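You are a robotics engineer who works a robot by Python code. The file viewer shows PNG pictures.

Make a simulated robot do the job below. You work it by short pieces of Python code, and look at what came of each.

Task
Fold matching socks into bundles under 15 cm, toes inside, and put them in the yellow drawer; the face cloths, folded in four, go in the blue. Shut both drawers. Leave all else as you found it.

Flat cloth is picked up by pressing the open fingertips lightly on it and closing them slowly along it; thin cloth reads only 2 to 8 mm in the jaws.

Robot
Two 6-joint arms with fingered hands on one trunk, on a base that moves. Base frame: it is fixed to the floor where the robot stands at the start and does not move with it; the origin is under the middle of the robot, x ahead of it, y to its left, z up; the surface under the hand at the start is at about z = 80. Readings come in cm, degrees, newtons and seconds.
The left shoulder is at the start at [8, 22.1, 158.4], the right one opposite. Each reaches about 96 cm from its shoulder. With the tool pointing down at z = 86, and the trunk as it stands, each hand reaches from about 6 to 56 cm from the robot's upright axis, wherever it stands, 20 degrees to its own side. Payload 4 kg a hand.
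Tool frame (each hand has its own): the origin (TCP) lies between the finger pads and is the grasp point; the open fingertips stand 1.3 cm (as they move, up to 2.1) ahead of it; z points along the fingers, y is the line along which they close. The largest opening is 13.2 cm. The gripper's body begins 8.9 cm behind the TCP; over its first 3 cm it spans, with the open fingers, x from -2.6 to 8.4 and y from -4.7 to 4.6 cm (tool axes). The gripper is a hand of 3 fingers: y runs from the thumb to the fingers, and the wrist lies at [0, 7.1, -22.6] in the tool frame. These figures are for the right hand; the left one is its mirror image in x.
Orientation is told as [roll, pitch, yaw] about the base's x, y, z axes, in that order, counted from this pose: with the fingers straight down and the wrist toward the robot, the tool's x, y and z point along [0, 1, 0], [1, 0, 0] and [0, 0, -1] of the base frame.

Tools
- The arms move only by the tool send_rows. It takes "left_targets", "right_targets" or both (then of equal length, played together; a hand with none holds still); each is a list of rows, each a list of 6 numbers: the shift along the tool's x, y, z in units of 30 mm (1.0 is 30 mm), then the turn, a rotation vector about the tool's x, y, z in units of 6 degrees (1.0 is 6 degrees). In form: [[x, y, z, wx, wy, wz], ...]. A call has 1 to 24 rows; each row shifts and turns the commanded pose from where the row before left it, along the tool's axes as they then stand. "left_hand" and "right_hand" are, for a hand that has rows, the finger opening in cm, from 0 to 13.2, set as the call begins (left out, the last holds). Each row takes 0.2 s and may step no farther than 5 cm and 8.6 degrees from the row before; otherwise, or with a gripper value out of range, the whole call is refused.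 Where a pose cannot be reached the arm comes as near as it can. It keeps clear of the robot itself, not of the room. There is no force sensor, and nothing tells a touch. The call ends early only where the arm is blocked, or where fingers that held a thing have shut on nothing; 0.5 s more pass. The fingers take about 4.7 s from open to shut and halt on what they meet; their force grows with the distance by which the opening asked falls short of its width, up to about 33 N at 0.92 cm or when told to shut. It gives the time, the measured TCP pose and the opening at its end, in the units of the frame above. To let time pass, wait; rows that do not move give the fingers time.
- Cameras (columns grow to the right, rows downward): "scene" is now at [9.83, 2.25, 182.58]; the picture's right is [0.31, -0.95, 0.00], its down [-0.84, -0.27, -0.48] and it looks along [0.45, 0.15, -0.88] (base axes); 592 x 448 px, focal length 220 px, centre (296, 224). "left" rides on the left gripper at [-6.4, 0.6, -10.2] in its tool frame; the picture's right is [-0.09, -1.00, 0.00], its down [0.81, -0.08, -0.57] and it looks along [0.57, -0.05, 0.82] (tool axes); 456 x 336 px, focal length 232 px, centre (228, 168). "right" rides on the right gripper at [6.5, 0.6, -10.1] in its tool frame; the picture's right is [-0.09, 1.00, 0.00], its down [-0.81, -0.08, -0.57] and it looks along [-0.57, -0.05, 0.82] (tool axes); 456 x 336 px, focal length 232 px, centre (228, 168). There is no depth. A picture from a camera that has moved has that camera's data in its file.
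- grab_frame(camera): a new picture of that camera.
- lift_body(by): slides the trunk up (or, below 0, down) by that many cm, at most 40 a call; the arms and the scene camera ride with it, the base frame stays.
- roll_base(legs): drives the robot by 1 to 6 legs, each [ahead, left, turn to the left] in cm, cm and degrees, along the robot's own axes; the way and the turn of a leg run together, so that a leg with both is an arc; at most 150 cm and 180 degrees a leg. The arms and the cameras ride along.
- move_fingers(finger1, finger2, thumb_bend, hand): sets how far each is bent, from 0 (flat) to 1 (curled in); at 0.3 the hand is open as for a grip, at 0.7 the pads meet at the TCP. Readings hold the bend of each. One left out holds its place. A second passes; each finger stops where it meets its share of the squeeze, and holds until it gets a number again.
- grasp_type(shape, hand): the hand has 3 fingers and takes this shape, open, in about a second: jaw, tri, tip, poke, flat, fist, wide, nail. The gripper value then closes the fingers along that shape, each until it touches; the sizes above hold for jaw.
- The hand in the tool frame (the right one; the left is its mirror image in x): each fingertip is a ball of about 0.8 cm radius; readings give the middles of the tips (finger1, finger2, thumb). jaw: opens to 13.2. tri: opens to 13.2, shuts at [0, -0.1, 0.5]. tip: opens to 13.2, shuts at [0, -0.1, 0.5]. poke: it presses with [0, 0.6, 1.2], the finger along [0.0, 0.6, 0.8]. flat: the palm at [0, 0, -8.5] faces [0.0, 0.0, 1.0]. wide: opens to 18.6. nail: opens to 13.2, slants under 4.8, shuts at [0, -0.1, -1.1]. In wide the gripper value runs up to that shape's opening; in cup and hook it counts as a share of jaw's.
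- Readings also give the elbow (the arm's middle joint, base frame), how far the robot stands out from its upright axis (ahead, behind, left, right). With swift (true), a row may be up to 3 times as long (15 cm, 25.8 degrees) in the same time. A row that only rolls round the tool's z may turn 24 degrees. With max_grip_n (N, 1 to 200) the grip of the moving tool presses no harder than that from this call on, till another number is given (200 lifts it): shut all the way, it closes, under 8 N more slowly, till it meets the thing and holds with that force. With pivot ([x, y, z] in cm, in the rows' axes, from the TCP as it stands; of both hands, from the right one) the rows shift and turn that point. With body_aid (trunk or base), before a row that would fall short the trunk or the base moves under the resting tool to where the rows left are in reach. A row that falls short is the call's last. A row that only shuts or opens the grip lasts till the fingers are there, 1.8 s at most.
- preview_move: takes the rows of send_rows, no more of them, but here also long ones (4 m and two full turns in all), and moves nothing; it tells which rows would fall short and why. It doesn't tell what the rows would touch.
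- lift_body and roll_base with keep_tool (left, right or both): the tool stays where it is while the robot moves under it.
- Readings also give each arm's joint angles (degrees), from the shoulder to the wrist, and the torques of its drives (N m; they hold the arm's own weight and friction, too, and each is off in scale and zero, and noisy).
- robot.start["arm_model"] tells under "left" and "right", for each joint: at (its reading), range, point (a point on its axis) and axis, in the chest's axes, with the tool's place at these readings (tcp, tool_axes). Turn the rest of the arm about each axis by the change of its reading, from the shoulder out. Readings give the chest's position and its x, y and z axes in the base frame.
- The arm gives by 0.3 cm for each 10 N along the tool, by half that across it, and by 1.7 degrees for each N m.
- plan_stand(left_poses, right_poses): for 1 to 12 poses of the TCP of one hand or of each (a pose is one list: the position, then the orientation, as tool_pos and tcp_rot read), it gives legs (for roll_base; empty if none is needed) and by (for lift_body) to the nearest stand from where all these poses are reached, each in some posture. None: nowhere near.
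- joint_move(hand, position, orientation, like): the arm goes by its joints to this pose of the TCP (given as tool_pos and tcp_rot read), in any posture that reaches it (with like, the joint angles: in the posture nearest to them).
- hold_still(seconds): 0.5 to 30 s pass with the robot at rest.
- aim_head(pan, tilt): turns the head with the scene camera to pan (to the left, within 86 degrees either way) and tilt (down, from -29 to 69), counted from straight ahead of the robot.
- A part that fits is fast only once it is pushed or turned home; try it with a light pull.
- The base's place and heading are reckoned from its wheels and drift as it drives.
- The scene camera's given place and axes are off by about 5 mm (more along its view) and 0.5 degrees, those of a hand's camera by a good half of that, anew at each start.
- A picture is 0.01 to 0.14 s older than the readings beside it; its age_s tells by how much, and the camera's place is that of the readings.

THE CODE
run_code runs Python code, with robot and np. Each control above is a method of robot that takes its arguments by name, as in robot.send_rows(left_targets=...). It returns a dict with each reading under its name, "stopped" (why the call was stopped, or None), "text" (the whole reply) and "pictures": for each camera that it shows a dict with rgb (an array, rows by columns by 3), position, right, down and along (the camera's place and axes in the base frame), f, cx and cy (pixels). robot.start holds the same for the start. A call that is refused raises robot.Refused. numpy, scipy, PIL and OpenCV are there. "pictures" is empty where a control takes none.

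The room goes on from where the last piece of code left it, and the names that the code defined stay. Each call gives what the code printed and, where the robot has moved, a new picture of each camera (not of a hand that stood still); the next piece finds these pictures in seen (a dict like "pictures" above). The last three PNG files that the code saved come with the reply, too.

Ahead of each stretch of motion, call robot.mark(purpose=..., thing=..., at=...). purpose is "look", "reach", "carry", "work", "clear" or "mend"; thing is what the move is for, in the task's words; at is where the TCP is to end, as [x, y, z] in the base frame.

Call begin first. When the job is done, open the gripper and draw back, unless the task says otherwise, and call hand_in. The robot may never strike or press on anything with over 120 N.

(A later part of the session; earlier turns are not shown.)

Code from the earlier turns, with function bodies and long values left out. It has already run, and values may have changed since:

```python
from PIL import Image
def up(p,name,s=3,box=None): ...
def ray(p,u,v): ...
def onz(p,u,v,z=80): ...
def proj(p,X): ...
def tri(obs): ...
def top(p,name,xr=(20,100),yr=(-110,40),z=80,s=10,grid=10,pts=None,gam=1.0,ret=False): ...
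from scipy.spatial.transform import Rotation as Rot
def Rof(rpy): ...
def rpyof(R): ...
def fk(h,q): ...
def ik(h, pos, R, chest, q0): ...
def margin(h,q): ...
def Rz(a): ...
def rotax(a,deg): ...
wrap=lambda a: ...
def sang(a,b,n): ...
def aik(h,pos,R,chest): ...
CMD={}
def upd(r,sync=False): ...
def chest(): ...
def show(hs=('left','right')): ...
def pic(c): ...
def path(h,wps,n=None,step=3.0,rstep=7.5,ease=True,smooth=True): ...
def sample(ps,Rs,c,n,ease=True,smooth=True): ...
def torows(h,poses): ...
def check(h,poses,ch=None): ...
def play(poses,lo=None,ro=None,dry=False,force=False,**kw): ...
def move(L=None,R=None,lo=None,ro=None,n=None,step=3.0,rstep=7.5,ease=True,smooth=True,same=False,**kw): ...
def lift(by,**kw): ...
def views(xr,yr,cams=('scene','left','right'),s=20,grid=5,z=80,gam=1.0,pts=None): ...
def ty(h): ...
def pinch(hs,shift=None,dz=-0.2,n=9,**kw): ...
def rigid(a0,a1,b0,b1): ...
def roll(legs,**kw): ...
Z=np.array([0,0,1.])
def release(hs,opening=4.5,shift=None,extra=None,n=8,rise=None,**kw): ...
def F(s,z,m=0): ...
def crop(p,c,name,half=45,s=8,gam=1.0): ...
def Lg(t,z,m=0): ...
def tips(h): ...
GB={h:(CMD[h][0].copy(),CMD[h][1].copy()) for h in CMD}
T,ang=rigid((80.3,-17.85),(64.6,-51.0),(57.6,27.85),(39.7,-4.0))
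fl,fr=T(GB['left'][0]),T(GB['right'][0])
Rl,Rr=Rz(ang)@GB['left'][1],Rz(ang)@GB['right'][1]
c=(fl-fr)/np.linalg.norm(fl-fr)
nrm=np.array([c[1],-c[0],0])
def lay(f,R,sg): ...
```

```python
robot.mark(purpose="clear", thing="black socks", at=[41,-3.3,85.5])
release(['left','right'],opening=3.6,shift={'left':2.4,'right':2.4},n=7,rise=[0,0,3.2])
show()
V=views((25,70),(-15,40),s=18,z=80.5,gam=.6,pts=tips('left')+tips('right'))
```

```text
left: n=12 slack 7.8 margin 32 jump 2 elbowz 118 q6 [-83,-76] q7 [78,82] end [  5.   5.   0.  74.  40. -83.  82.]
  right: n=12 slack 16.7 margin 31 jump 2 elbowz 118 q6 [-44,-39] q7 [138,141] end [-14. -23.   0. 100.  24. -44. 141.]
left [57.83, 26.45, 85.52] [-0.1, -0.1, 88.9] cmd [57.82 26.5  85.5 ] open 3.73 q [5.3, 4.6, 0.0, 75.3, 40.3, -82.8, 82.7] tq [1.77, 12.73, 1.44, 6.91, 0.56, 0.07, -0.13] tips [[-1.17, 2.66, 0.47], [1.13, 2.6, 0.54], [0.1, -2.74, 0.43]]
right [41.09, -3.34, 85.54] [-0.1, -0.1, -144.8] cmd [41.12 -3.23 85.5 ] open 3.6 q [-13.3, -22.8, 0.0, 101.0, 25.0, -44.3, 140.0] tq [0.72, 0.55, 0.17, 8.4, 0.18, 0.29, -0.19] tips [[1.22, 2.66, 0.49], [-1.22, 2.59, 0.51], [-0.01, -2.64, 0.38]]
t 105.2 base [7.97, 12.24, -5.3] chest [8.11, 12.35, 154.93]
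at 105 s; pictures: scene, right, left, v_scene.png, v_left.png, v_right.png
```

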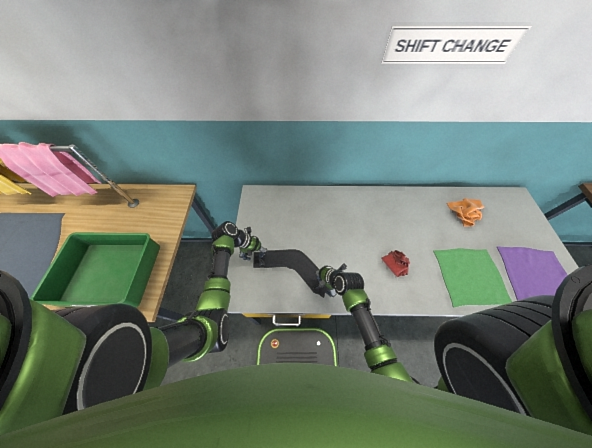

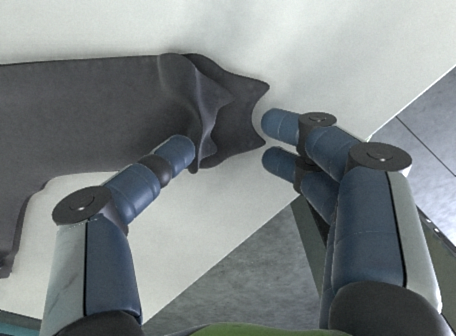

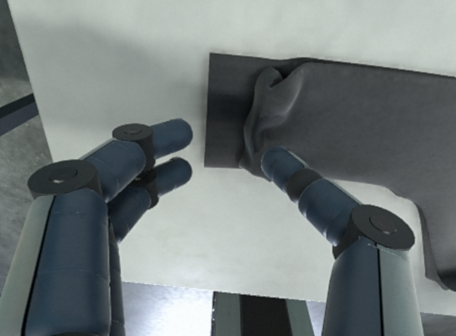

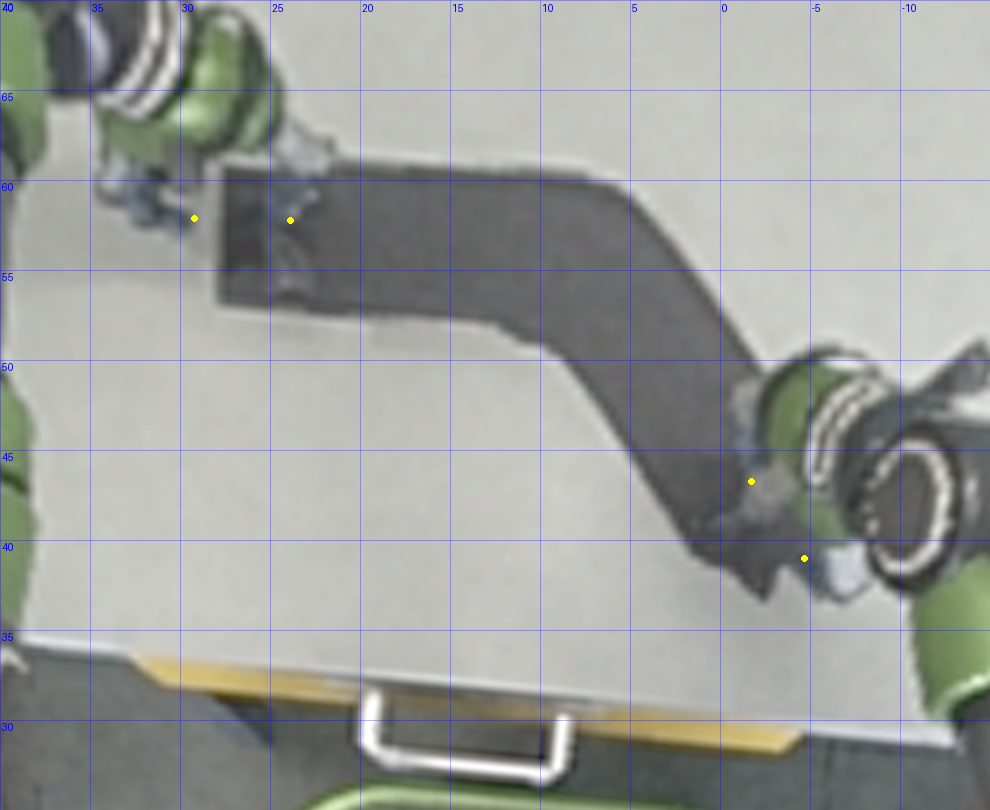

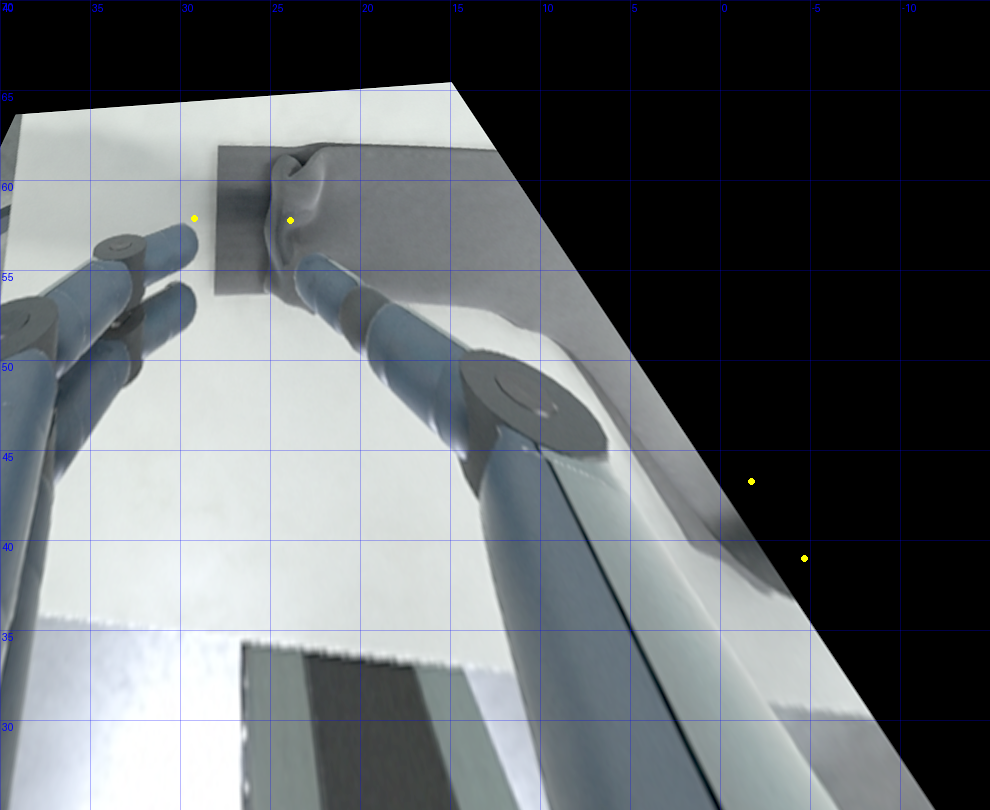

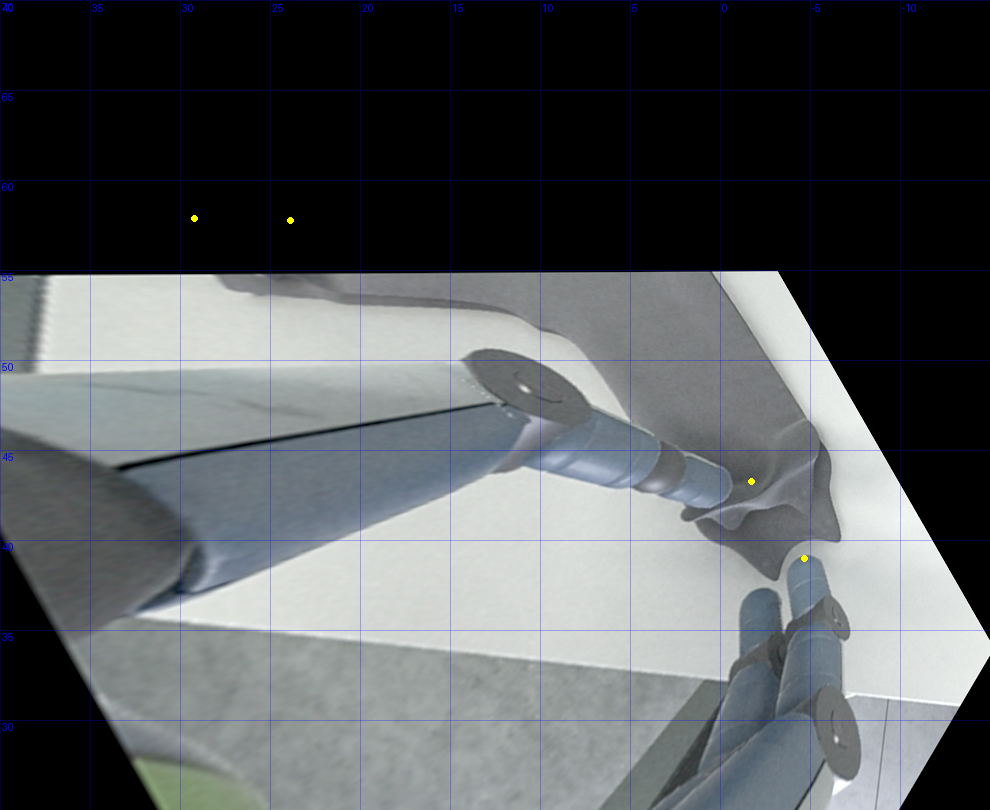

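```python
B=np.array([57.3,6.7,0]);fd=np.array([-.85,-.525,0]);ld=np.array([.02,1,0])
robot.mark(purpose="reach", thing="toes of the black socks", at=F(16.1,81.4).round(1).tolist())
move(R=[(F(17.8,83.6),[0,0,-148]),(F(17.8,81.7),[0,0,-148])],n=5)
pinch(['right'],shift={'right':-1.7},dz=-0.3,n=8)
show(['right'])
def upg(p,name,s=2,box=None,gam=.6):
    im=Image.fromarray((255*(np.asarray(p['rgb'])/255.)**gam).astype(np.uint8))
    if box: im=im.crop(box)
    im.resize((im.width*s,im.height*s),Image.BICUBIC).save(name)
upg(pic('right'),'a.png')
robot.mark(purpose="work", thing="toes of the black socks", at=F(2.8,83.4).round(1).tolist())
move(R=[(F(15.4,84),None),(F(13.2,86.6),None),(F(9.5,88),None)],step=1.6)
show(['right'])
upg(pic('right'),'b.png');crop(pic('scene'),F(5,80),'c.png',half=35,s=9,gam=.6)
```

```text
right: n=5 slack 16.5 margin 27 jump 2 elbowz 118 q6 [-43,-37] q7 [143,145] end [-16. -19.   0.  91.  23. -37. 144.]
  right: n=8 slack 15.5 margin 26 jump 1 elbowz 118 q6 [-37,-36] q7 [144,146] end [-17. -17.   0.  89.  22. -36. 146.]
right [43.7, -1.84, 81.66] [-0.1, 0.1, -147.9] cmd [43.61 -1.74 81.4 ] open 0.0 q [-16.7, -16.9, 0.0, 89.8, 22.5, -36.7, 145.4] tq [0.09, 0.84, 0.35, 4.89, -0.22, -0.02, -0.22] tips [[1.2, 0.59, 0.65], [-1.18, 0.44, 0.6], [0.01, -0.86, 0.43]]
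t 109.0 base [7.96, 12.24, -5.3] chest [8.07, 12.36, 154.92]
  right: n=8 slack 16.3 margin 14 jump 3 elbowz 117 q6 [-47,-38] q7 [147,158] end [-21. -10.   0.  95.  14. -47. 158.]
right [49.22, 1.57, 88.03] [0.0, -0.2, -147.9] cmd [49.22  1.71 88.  ] open 0.0 q [-21.1, -10.8, 0.0, 95.9, 14.3, -47.2, 157.4] tq [0.16, 6.26, 0.38, 8.35, -0.02, 0.49, -0.11] tips [[1.2, 0.44, 0.48], [-1.22, 0.41, 0.62], [-0.05, -0.84, 0.29]]
t 111.2 base [7.97, 12.24, -5.3] chest [8.18, 12.36, 154.93]
at 111 s; pictures: scene, right, a.png, b.png, c.png
```

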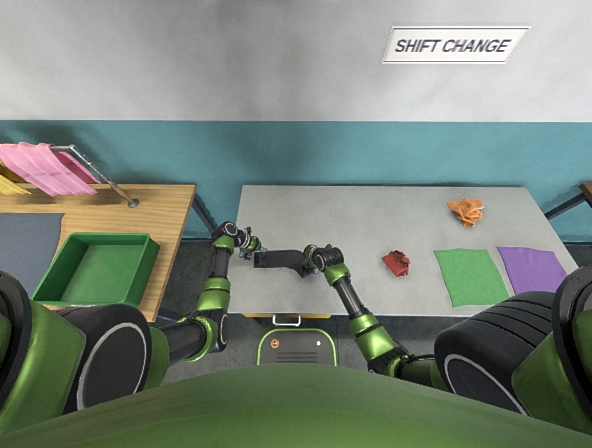

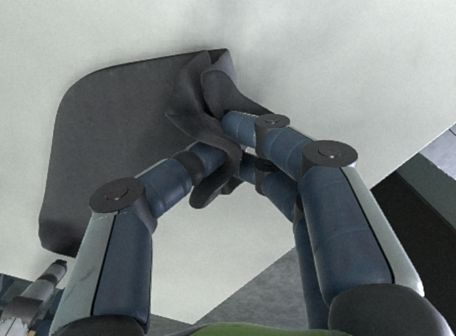

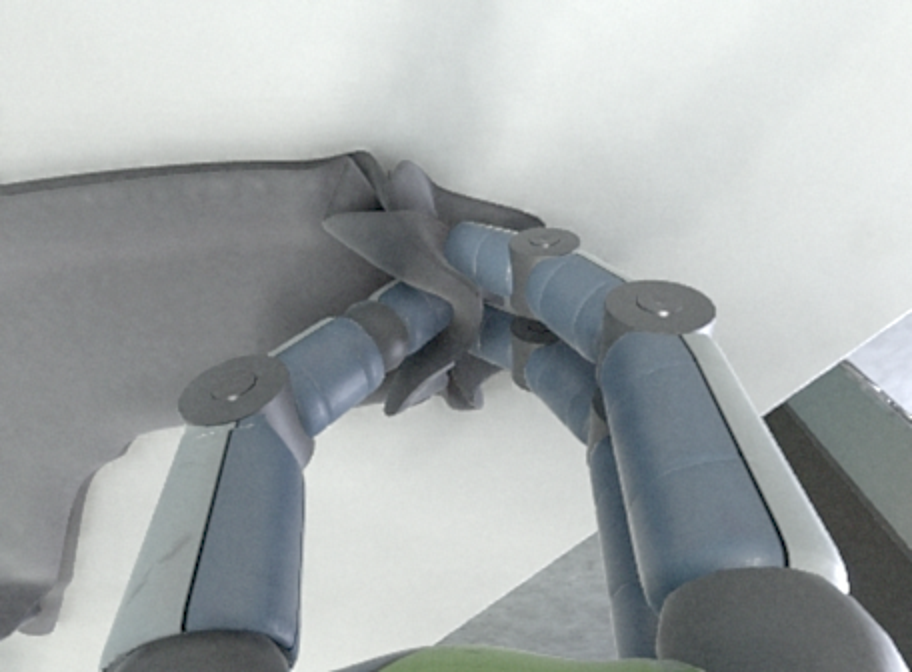

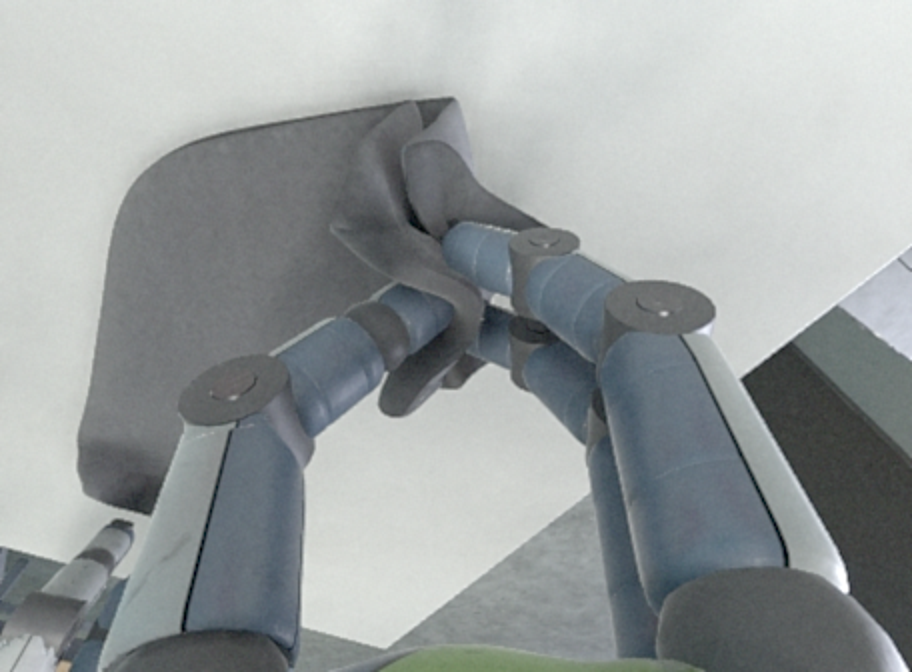

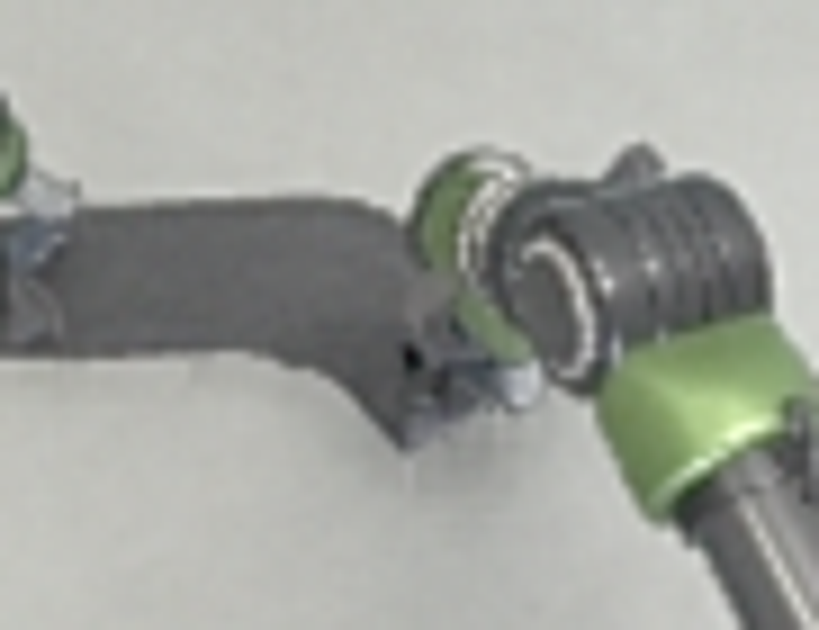

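```python
move(R=[(F(6.4,87.1),None),(F(4.4,85.2),None),(F(3.6,83.3),None)],step=1.5)
robot.mark(purpose="clear", thing="toes of the black socks", at=F(7,87.5).round(1).tolist())
release(['right'],opening=3.4,shift={'right':0.3},n=6,rise=F(3.2,4.3)-B)
show(['right'])
V=views((40,70),(-8,22),s=30,z=81.2,gam=.55,pts=tips('right')+[B],cams=('scene','right'))
upg(pic('right'),'a.png',3,(60,20,360,260))
```

```text
right: n=7 slack 11.0 margin 12 jump 4 elbowz 117 q6 [-47,-38] q7 [158,160] end [-24.   0.   0.  76.  14. -38. 158.]
  right: n=11 slack 11.0 margin 13 jump 4 elbowz 117 q6 [-46,-38] q7 [158,159] end [-22.  -7.   0.  91.  13. -46. 159.]
right [51.27, 2.84, 87.62] [0.0, 0.0, -147.9] cmd [51.27  2.97 87.6 ] open 3.4 q [-22.3, -7.2, 0.0, 91.8, 13.5, -46.4, 158.7] tq [0.84, 6.77, 0.33, 8.93, 0.01, 0.41, -0.2] tips [[1.3, 2.52, 0.4], [-1.17, 2.48, 0.51], [0.01, -2.59, 0.36]]
t 117.1 base [7.97, 12.24, -5.3] chest [8.17, 12.36, 154.93]
at 117 s; pictures: scene, right, v_scene.png, v_right.png, a.png
```

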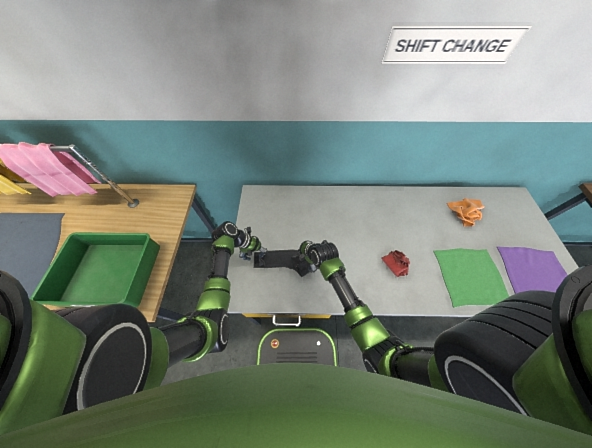

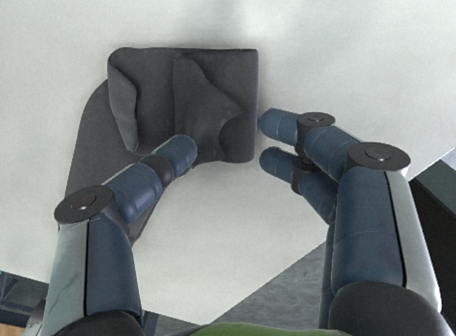

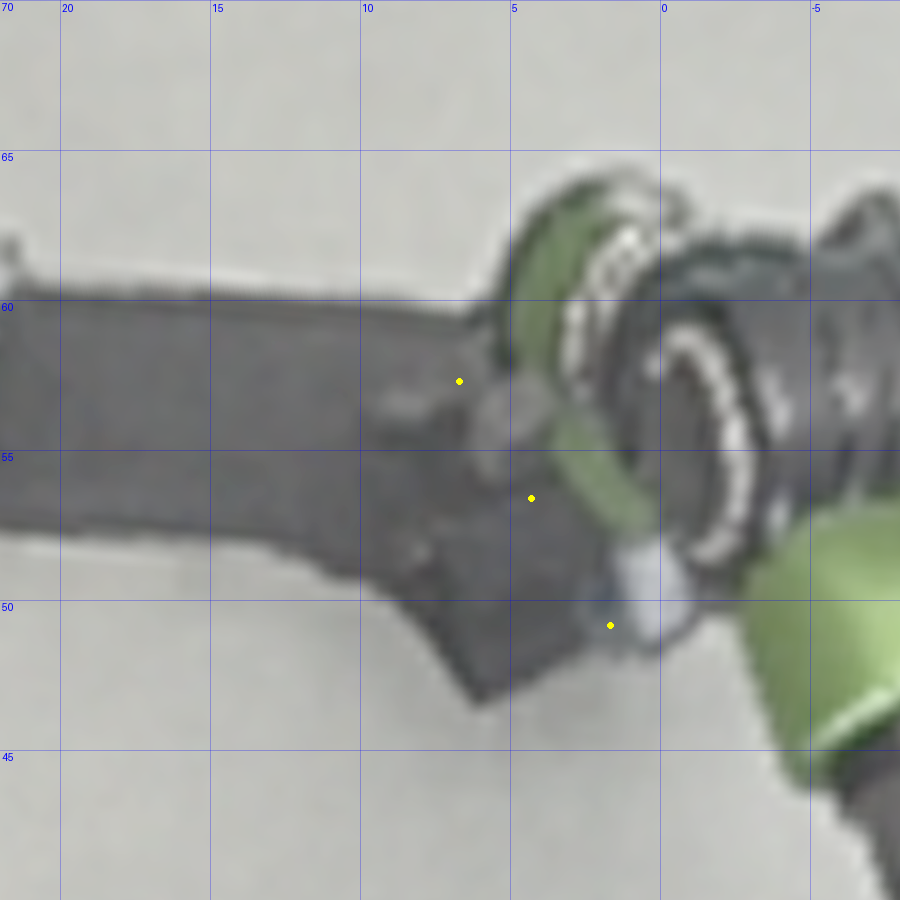

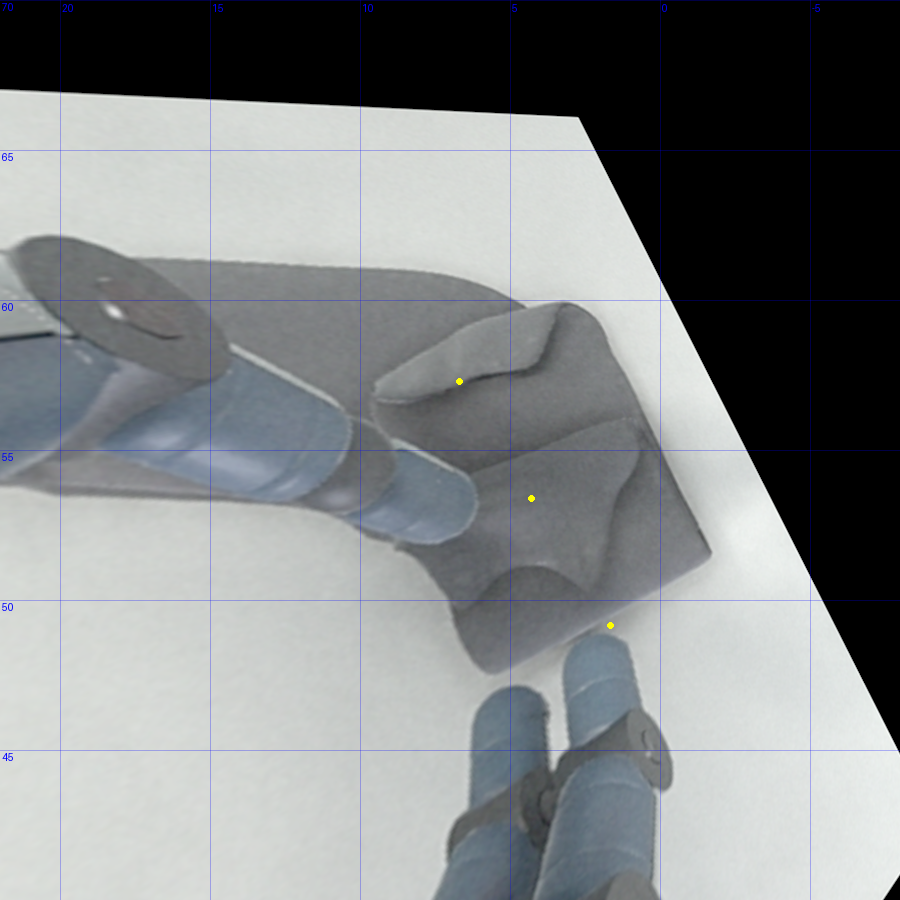

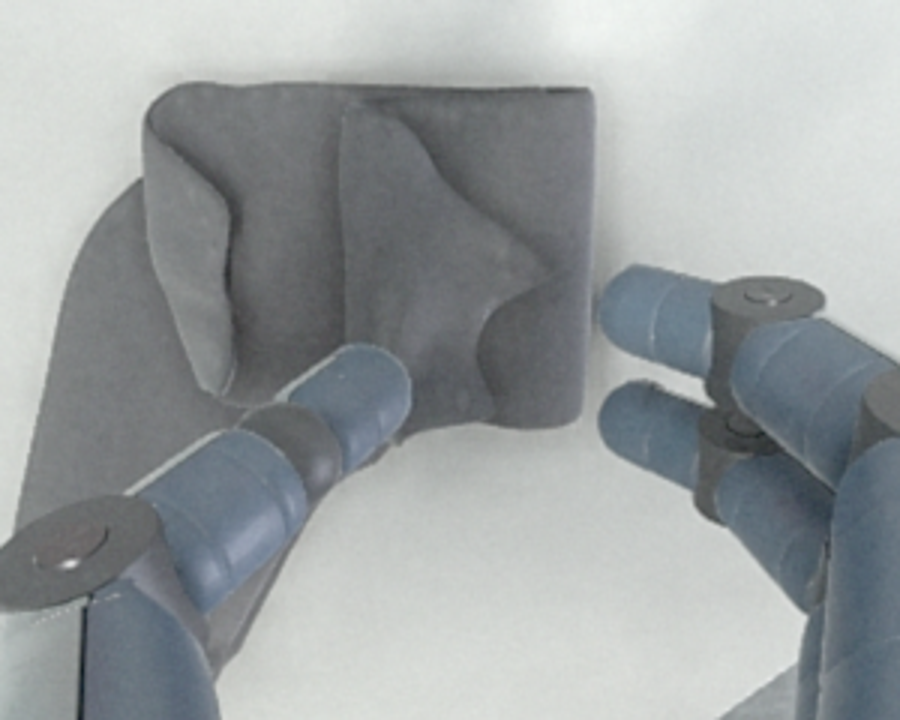

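```python
def tilt(rpy,ax=0,ay=0): return Rof(rpy)@Rot.from_rotvec(np.radians([ax,ay,0])).as_matrix()
robot.mark(purpose="reach", thing="folded feet of the black socks", at=F(6.0,81.6).round(1).tolist())
Rt=tilt([0,0,-150],6)
move(R=[(F(7.6,84.5),Rt),(F(7.6,81.8),Rt)],n=6)
show(['right'])
p,R=CMD['right']
play({'right':[(F(7.6-1.6*min(1,i/7),81.8-.2*min(1,i/2)),R) for i in range(1,9)]},ro=0)
show(['right'])
upg(pic('right'),'a.png',3,(60,20,360,260))
```

```text
right: n=6 slack 12.4 margin 13 jump 5 elbowz 117 q6 [-43,-29] q7 [152,159] end [-22.  -8.   0.  80.  20. -29. 152.]
right [50.84, 2.57, 81.95] [0.1, 6.1, -149.9] cmd [50.84  2.71 81.8 ] open 3.4 q [-21.5, -8.4, 0.0, 81.4, 20.9, -29.4, 151.7] tq [0.45, 4.85, 0.35, 6.18, -0.05, 0.18, -0.17] tips [[1.3, 2.52, 0.4], [-1.17, 2.48, 0.51], [0.01, -2.59, 0.36]]
t 118.7 base [7.97, 12.24, -5.3] chest [8.13, 12.36, 154.94]
  right: n=8 slack 11.4 margin 18 jump 1 elbowz 117 q6 [-29,-29] q7 [152,154] end [-22.  -5.   0.  78.  20. -29. 154.]
right [52.3, 3.46, 81.91] [0.1, 6.3, -149.8] cmd [52.2   3.55 81.6 ] open 0.4 q [-22.3, -5.9, 0.0, 78.9, 20.0, -28.9, 152.9] tq [0.03, 4.39, 0.22, 5.07, -0.14, -0.08, -0.17] tips [[1.17, 0.42, 0.61], [-1.22, 0.26, 0.6], [0.02, -1.65, 0.25]]
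t 121.3 base [7.96, 12.24, -5.3] chest [8.09, 12.36, 154.93]
at 122 s; pictures: scene, right, a.png
```

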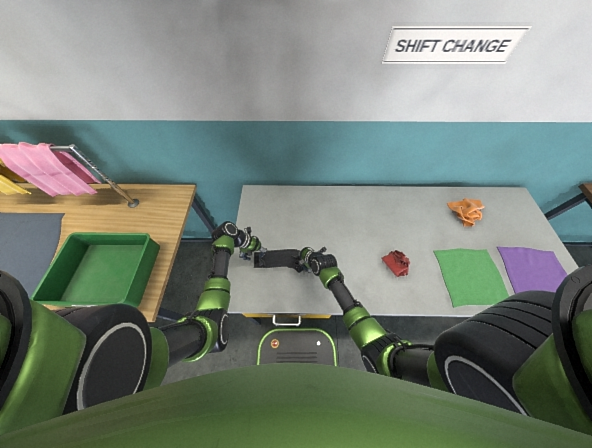

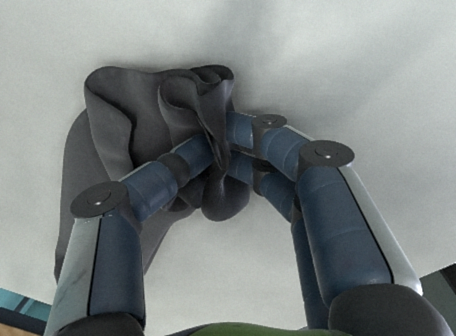

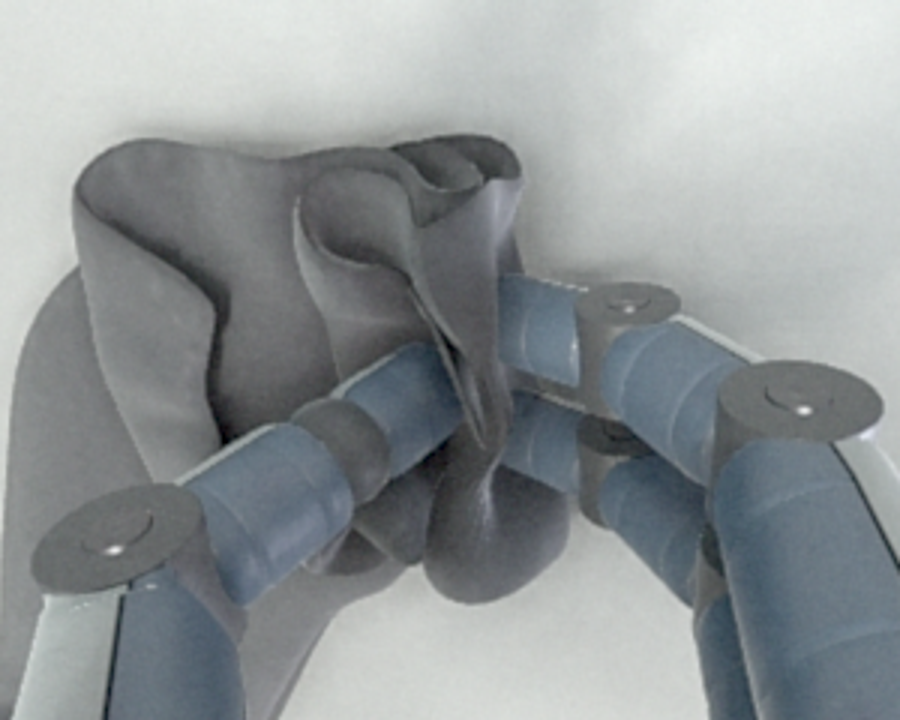

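```python
robot.mark(purpose="work", thing="folded feet of the black socks", at=[57.0,11.6,84.0])
move(R=[((52.7,4.2,84.2),tilt([0,0,-146],4)),((54.2,6.3,86.6),tilt([0,0,-128],-3)),((56.0,9.3,86.6),tilt([0,0,-108],-11)),((57.0,11.6,84.2),tilt([0,0,-92],-17))],step=1.4,rstep=5.5)
show(['right'])
V=views((43,70),(-2,32),s=28,z=81.5,gam=.55,pts=[CMD['right'][0],B],cams=('scene','right','left'))
```

```text
right: n=14 slack 4.4 margin 19 jump 5 elbowz 117 q6 [-65,-31] q7 [110,153] end [-32.  21.   0.  52.  22. -64. 110.]
right [57.01, 11.58, 84.24] [-0.1, -17.3, -91.9] cmd [57.  11.6 84.2] open 0.45 q [-32.4, 20.0, 0.0, 54.1, 22.0, -64.4, 111.0] tq [0.05, 16.17, 0.29, 7.32, -0.04, 0.0, -0.19] tips [[1.21, 0.39, 0.54], [-1.14, 0.31, 0.5], [-0.06, -1.25, 0.2]]
t 124.8 base [7.97, 12.24, -5.3] chest [8.27, 12.44, 154.93]
at 127 s; pictures: scene, right, v_scene.png, v_right.png, v_left.png
```

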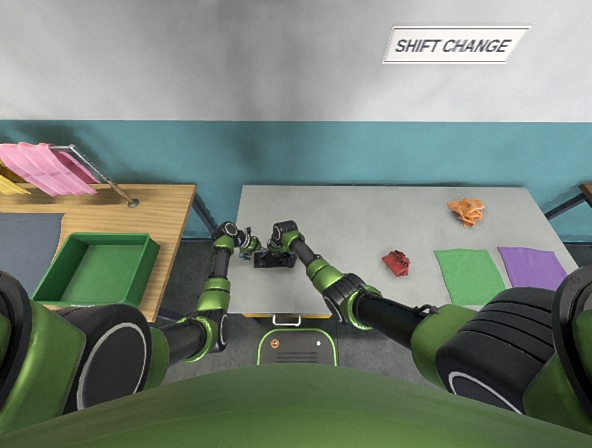

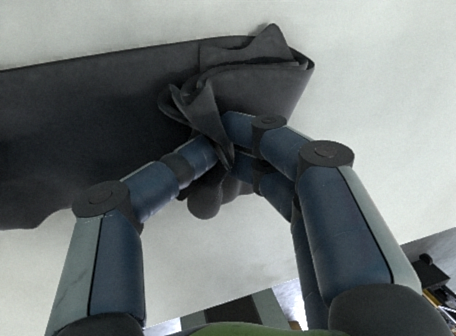

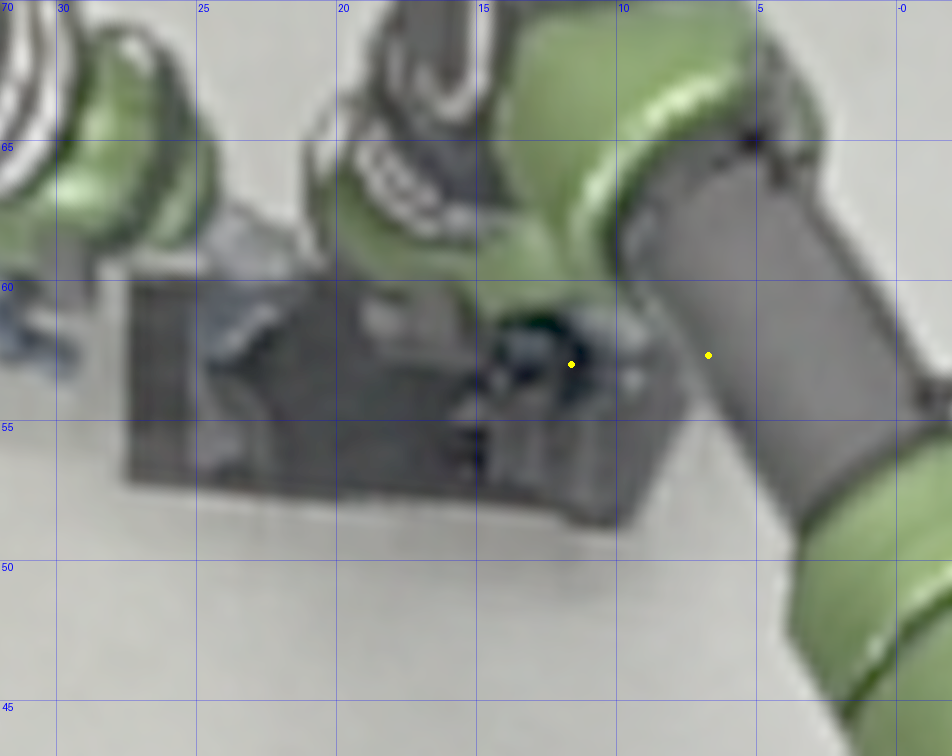

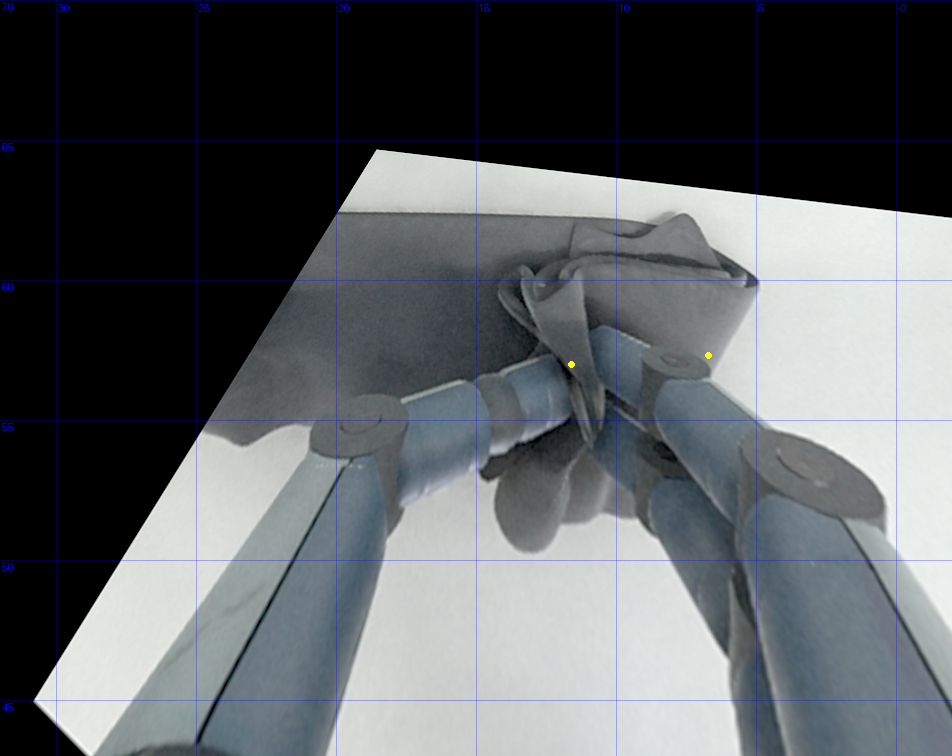

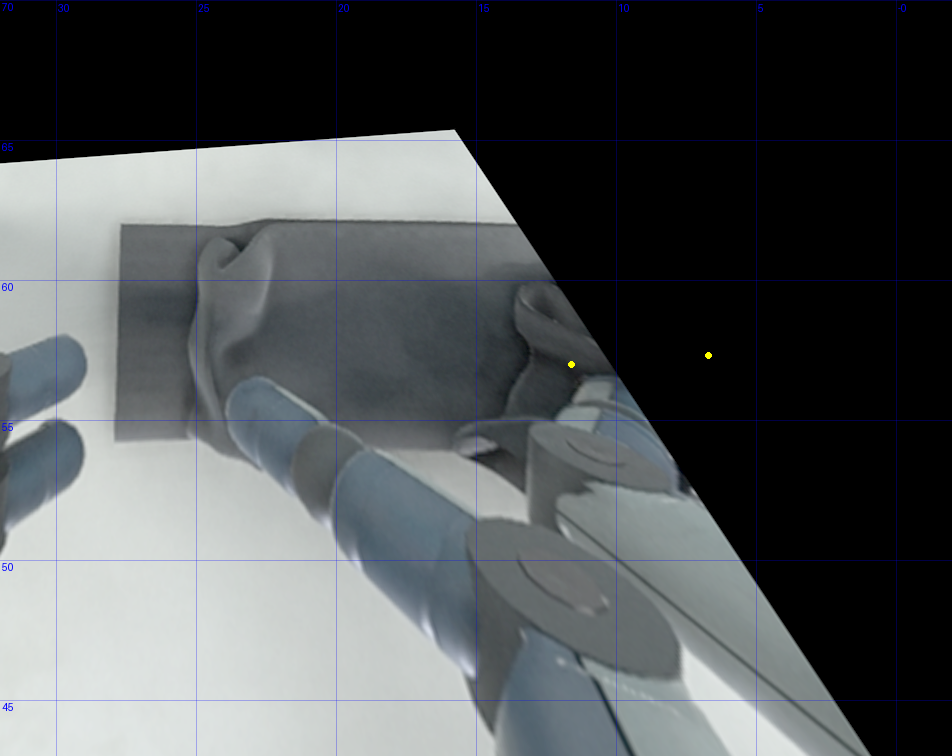

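```python
robot.mark(purpose="clear", thing="black socks", at=[56,2,91])
p,R=CMD['right']
move(R=[((57.9,12.0,84.2),None)],n=2)
p,R=CMD['right']
ps=[(p+np.array([0,2.2*i/6,-.3*i/6]),R) for i in range(1,7)]
CMDsave=CMD['right'];CMD['right']=ps[-1]
w=path('right',[((58,13.2,87.5),tilt([0,0,-92],-12)),((57,7,90.5),tilt([0,0,-96],-4)),((55,-3,90),tilt([0,0,-110],0))],step=2.6)
CMD['right']=CMDsave
play({'right':ps+sample(*w,10)},ro=3.6)
show(['right'])
V=views((43,70),(-2,32),s=28,z=81.5,gam=.55,pts=tips('left'),cams=('scene','left'))
upg(pic('right'),'a.png',2)
```

```text
right: n=2 slack 3.8 margin 48 jump 2 elbowz 121 q6 [-63,-63] q7 [110,110] end [-32.  23.   0.  50.  23. -63. 110.]
  right: n=16 slack 2.9 margin 39 jump 9 elbowz 118 q6 [-76,-60] q7 [105,111] end [ -6.   1.   0.  87.  38. -75. 105.]
right [54.97, -3.07, 90.02] [-0.2, 0.2, -110.0] cmd [55. -3. 90.] open 3.8 q [-6.3, 1.1, 0.0, 87.1, 38.6, -75.3, 105.1] tq [0.85, 9.51, 0.27, 8.66, 0.27, 0.08, -0.15] tips [[1.24, 2.66, 0.44], [-1.24, 2.75, 0.5], [0.06, -2.71, 0.36]]
t 131.6 base [7.97, 12.24, -5.3] chest [8.2, 12.33, 154.93]
at 132 s; pictures: scene, right, v_scene.png, v_left.png, a.png
```

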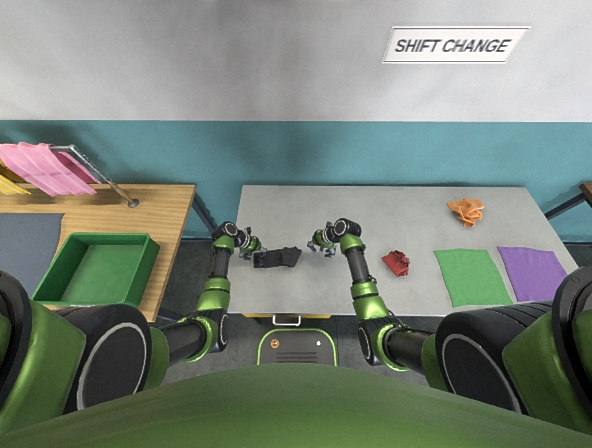

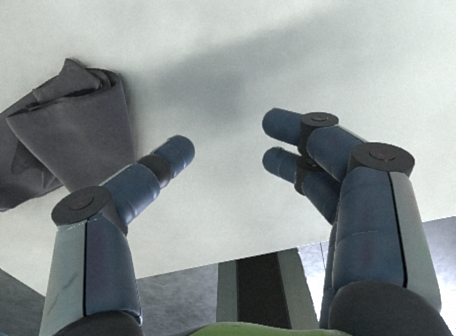

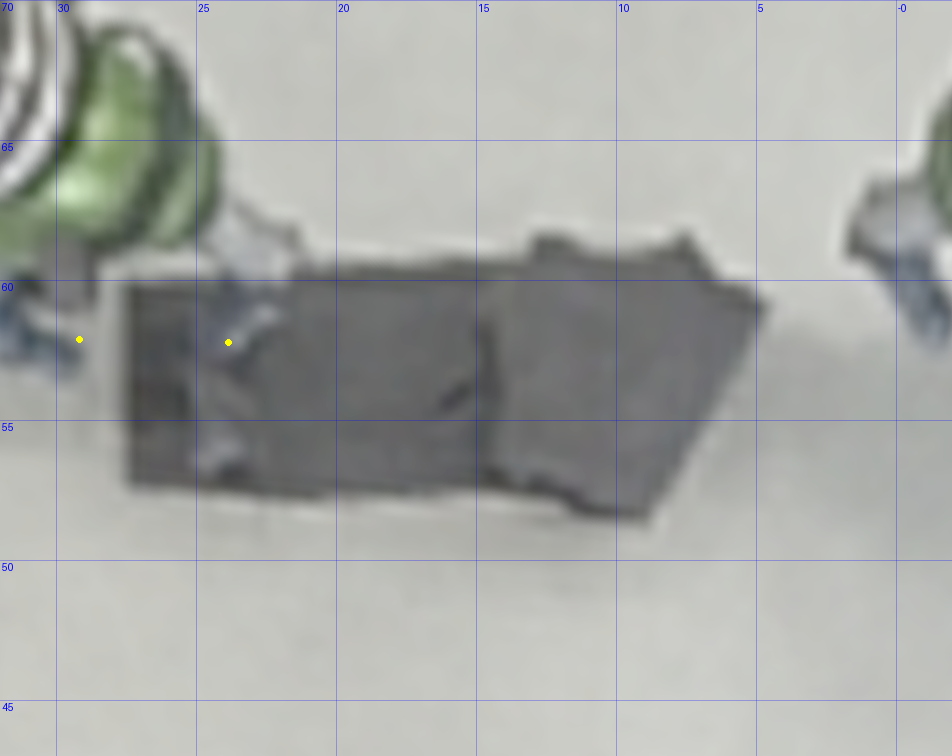

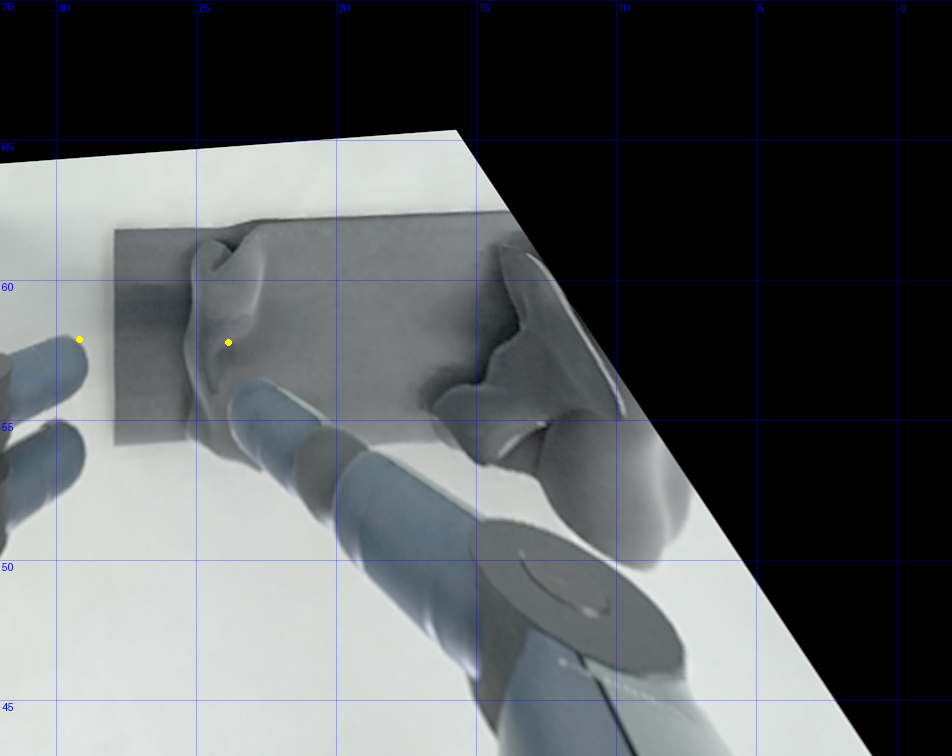

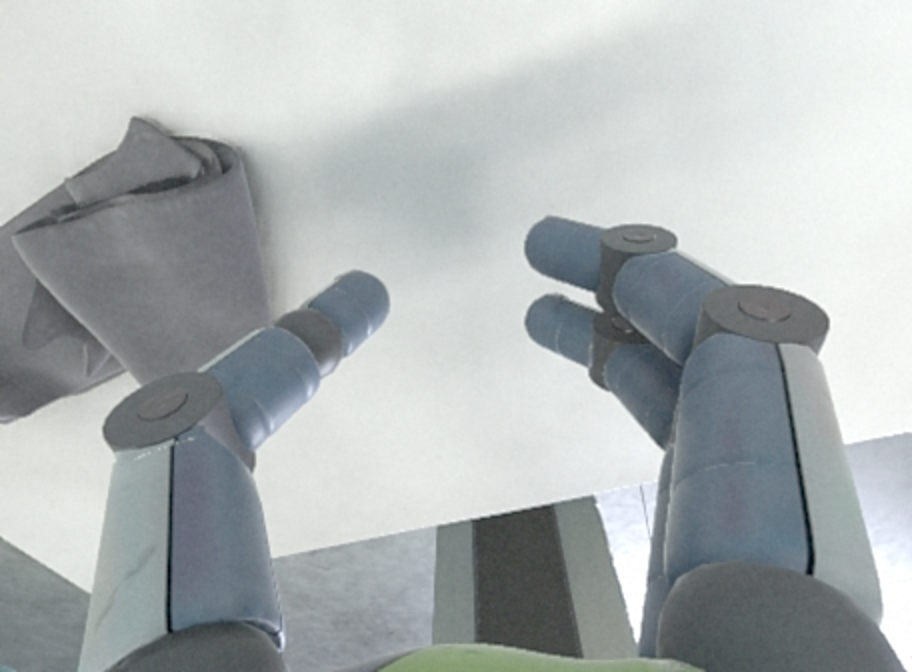

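```python
SC=pic('scene');RC=pic('right')
print(tri([(SC,*proj(SC,(61.4,12.9,81.5))),(RC,6.5,118)]))
robot.mark(purpose="reach", thing="cuffs of the black socks", at=[57.9,23.0,81.4])
move(L=[((57.9,25.3,83.6),[0,0,90]),((57.9,25.2,81.6),[0,0,90])],lo=4.7,n=5)
pinch(['left'],shift={'left':-2.2},dz=-0.25,n=9)
show(['left'])
upg(pic('left'),'a.png',3,(100,20,420,260))
```

```text
(array([61.32890739, 13.02834646, 82.72406154]), [0.45, 0.45])
  left: n=5 slack 7.3 margin 34 jump 2 elbowz 118 q6 [-81,-75] q7 [79,82] end [  4.   8.   0.  64.  42. -75.  79.]
  left: n=9 slack 7.1 margin 40 jump 0 elbowz 118 q6 [-75,-73] q7 [80,81] end [  0.   8.   0.  63.  42. -73.  81.]
left [58.01, 22.98, 81.7] [-0.1, 0.1, 90.1] cmd [57.9  23.   81.35] open 0.0 q [0.4, 7.3, 0.0, 65.2, 42.0, -73.3, 82.1] tq [1.38, 9.1, 1.56, 4.35, 0.13, 0.22, -0.14] tips [[-1.2, 0.56, 0.73], [1.19, 0.6, 0.69], [-0.06, -1.34, 0.43]]
t 135.4 base [7.96, 12.24, -5.3] chest [8.09, 12.34, 154.93]
at 136 s; pictures: scene, left, a.png
```

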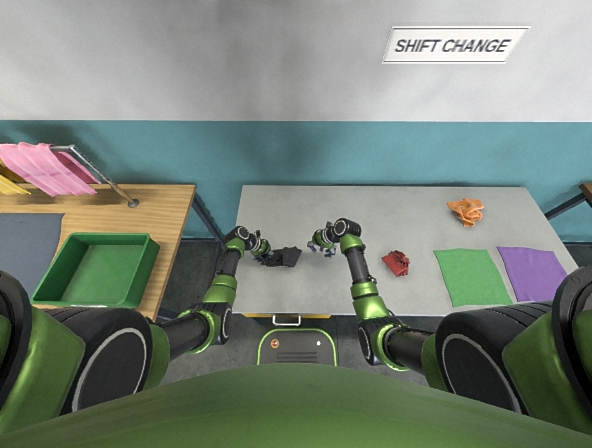

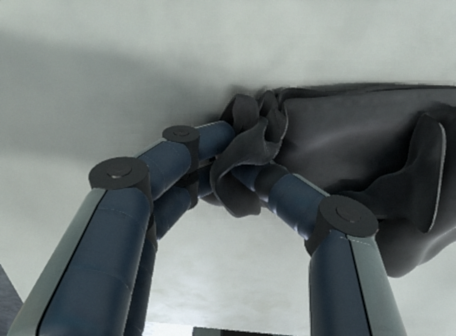

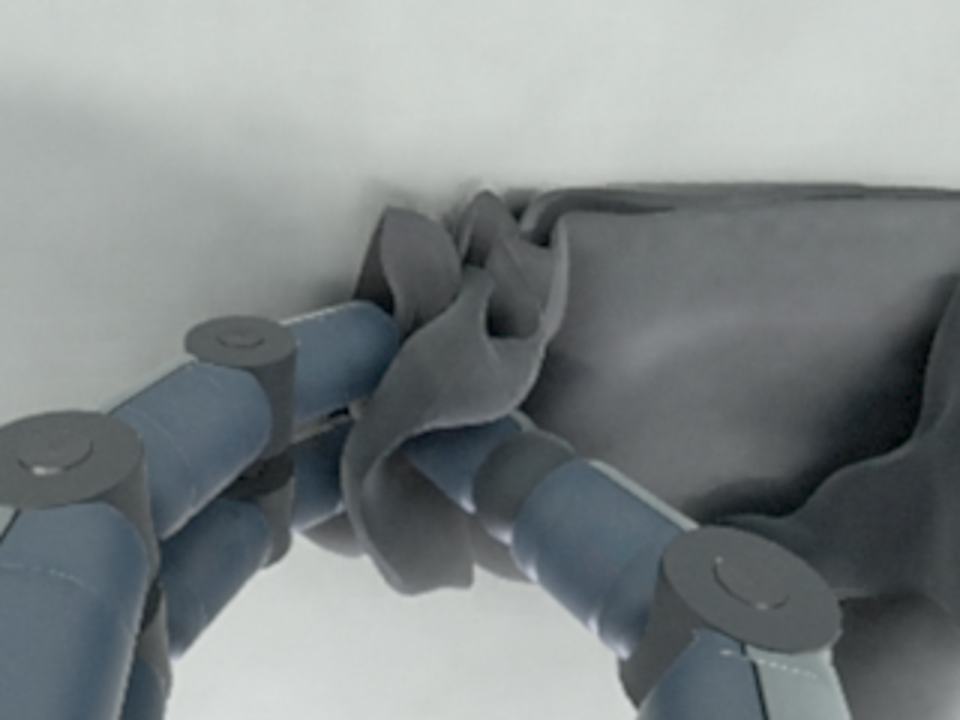

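```python
robot.mark(purpose="work", thing="cuffs of the black socks", at=[58.8,10.8,85.6])
move(L=[((58,22.4,84.2),None),((58.2,19.8,87.6),tilt([0,0,92],-2)),((58.6,15.5,88.8),tilt([0,0,95],-5)),((58.9,12.2,87.4),tilt([0,0,98],-7)),((58.9,10.8,85.7),tilt([0,0,99],-8))],step=1.6)
show(['left'])
V=views((45,70),(-2,26),s=30,z=82,gam=.55,pts=[CMD['left'][0]],cams=('scene','left'))
upg(pic('right'),'a.png',4,(0,20,200,240))
```

```text
left: n=12 slack 7.7 margin 37 jump 4 elbowz 118 q6 [-78,-63] q7 [83,114] end [-20.  13.   0.  66.  30. -63. 114.]
left [58.86, 10.72, 85.71] [-0.1, -8.2, 98.9] cmd [58.9 10.8 85.7] open 0.0 q [-20.0, 11.8, 0.0, 67.9, 29.0, -63.5, 114.8] tq [1.28, 16.2, 1.35, 6.98, 0.28, 0.35, -0.1] tips [[-1.22, 0.52, 0.59], [1.13, 0.4, 0.47], [0.04, -0.89, 0.36]]
t 140.0 base [7.97, 12.24, -5.3] chest [8.23, 12.27, 154.93]
at 140 s; pictures: scene, left, v_scene.png, v_left.png, a.png
```

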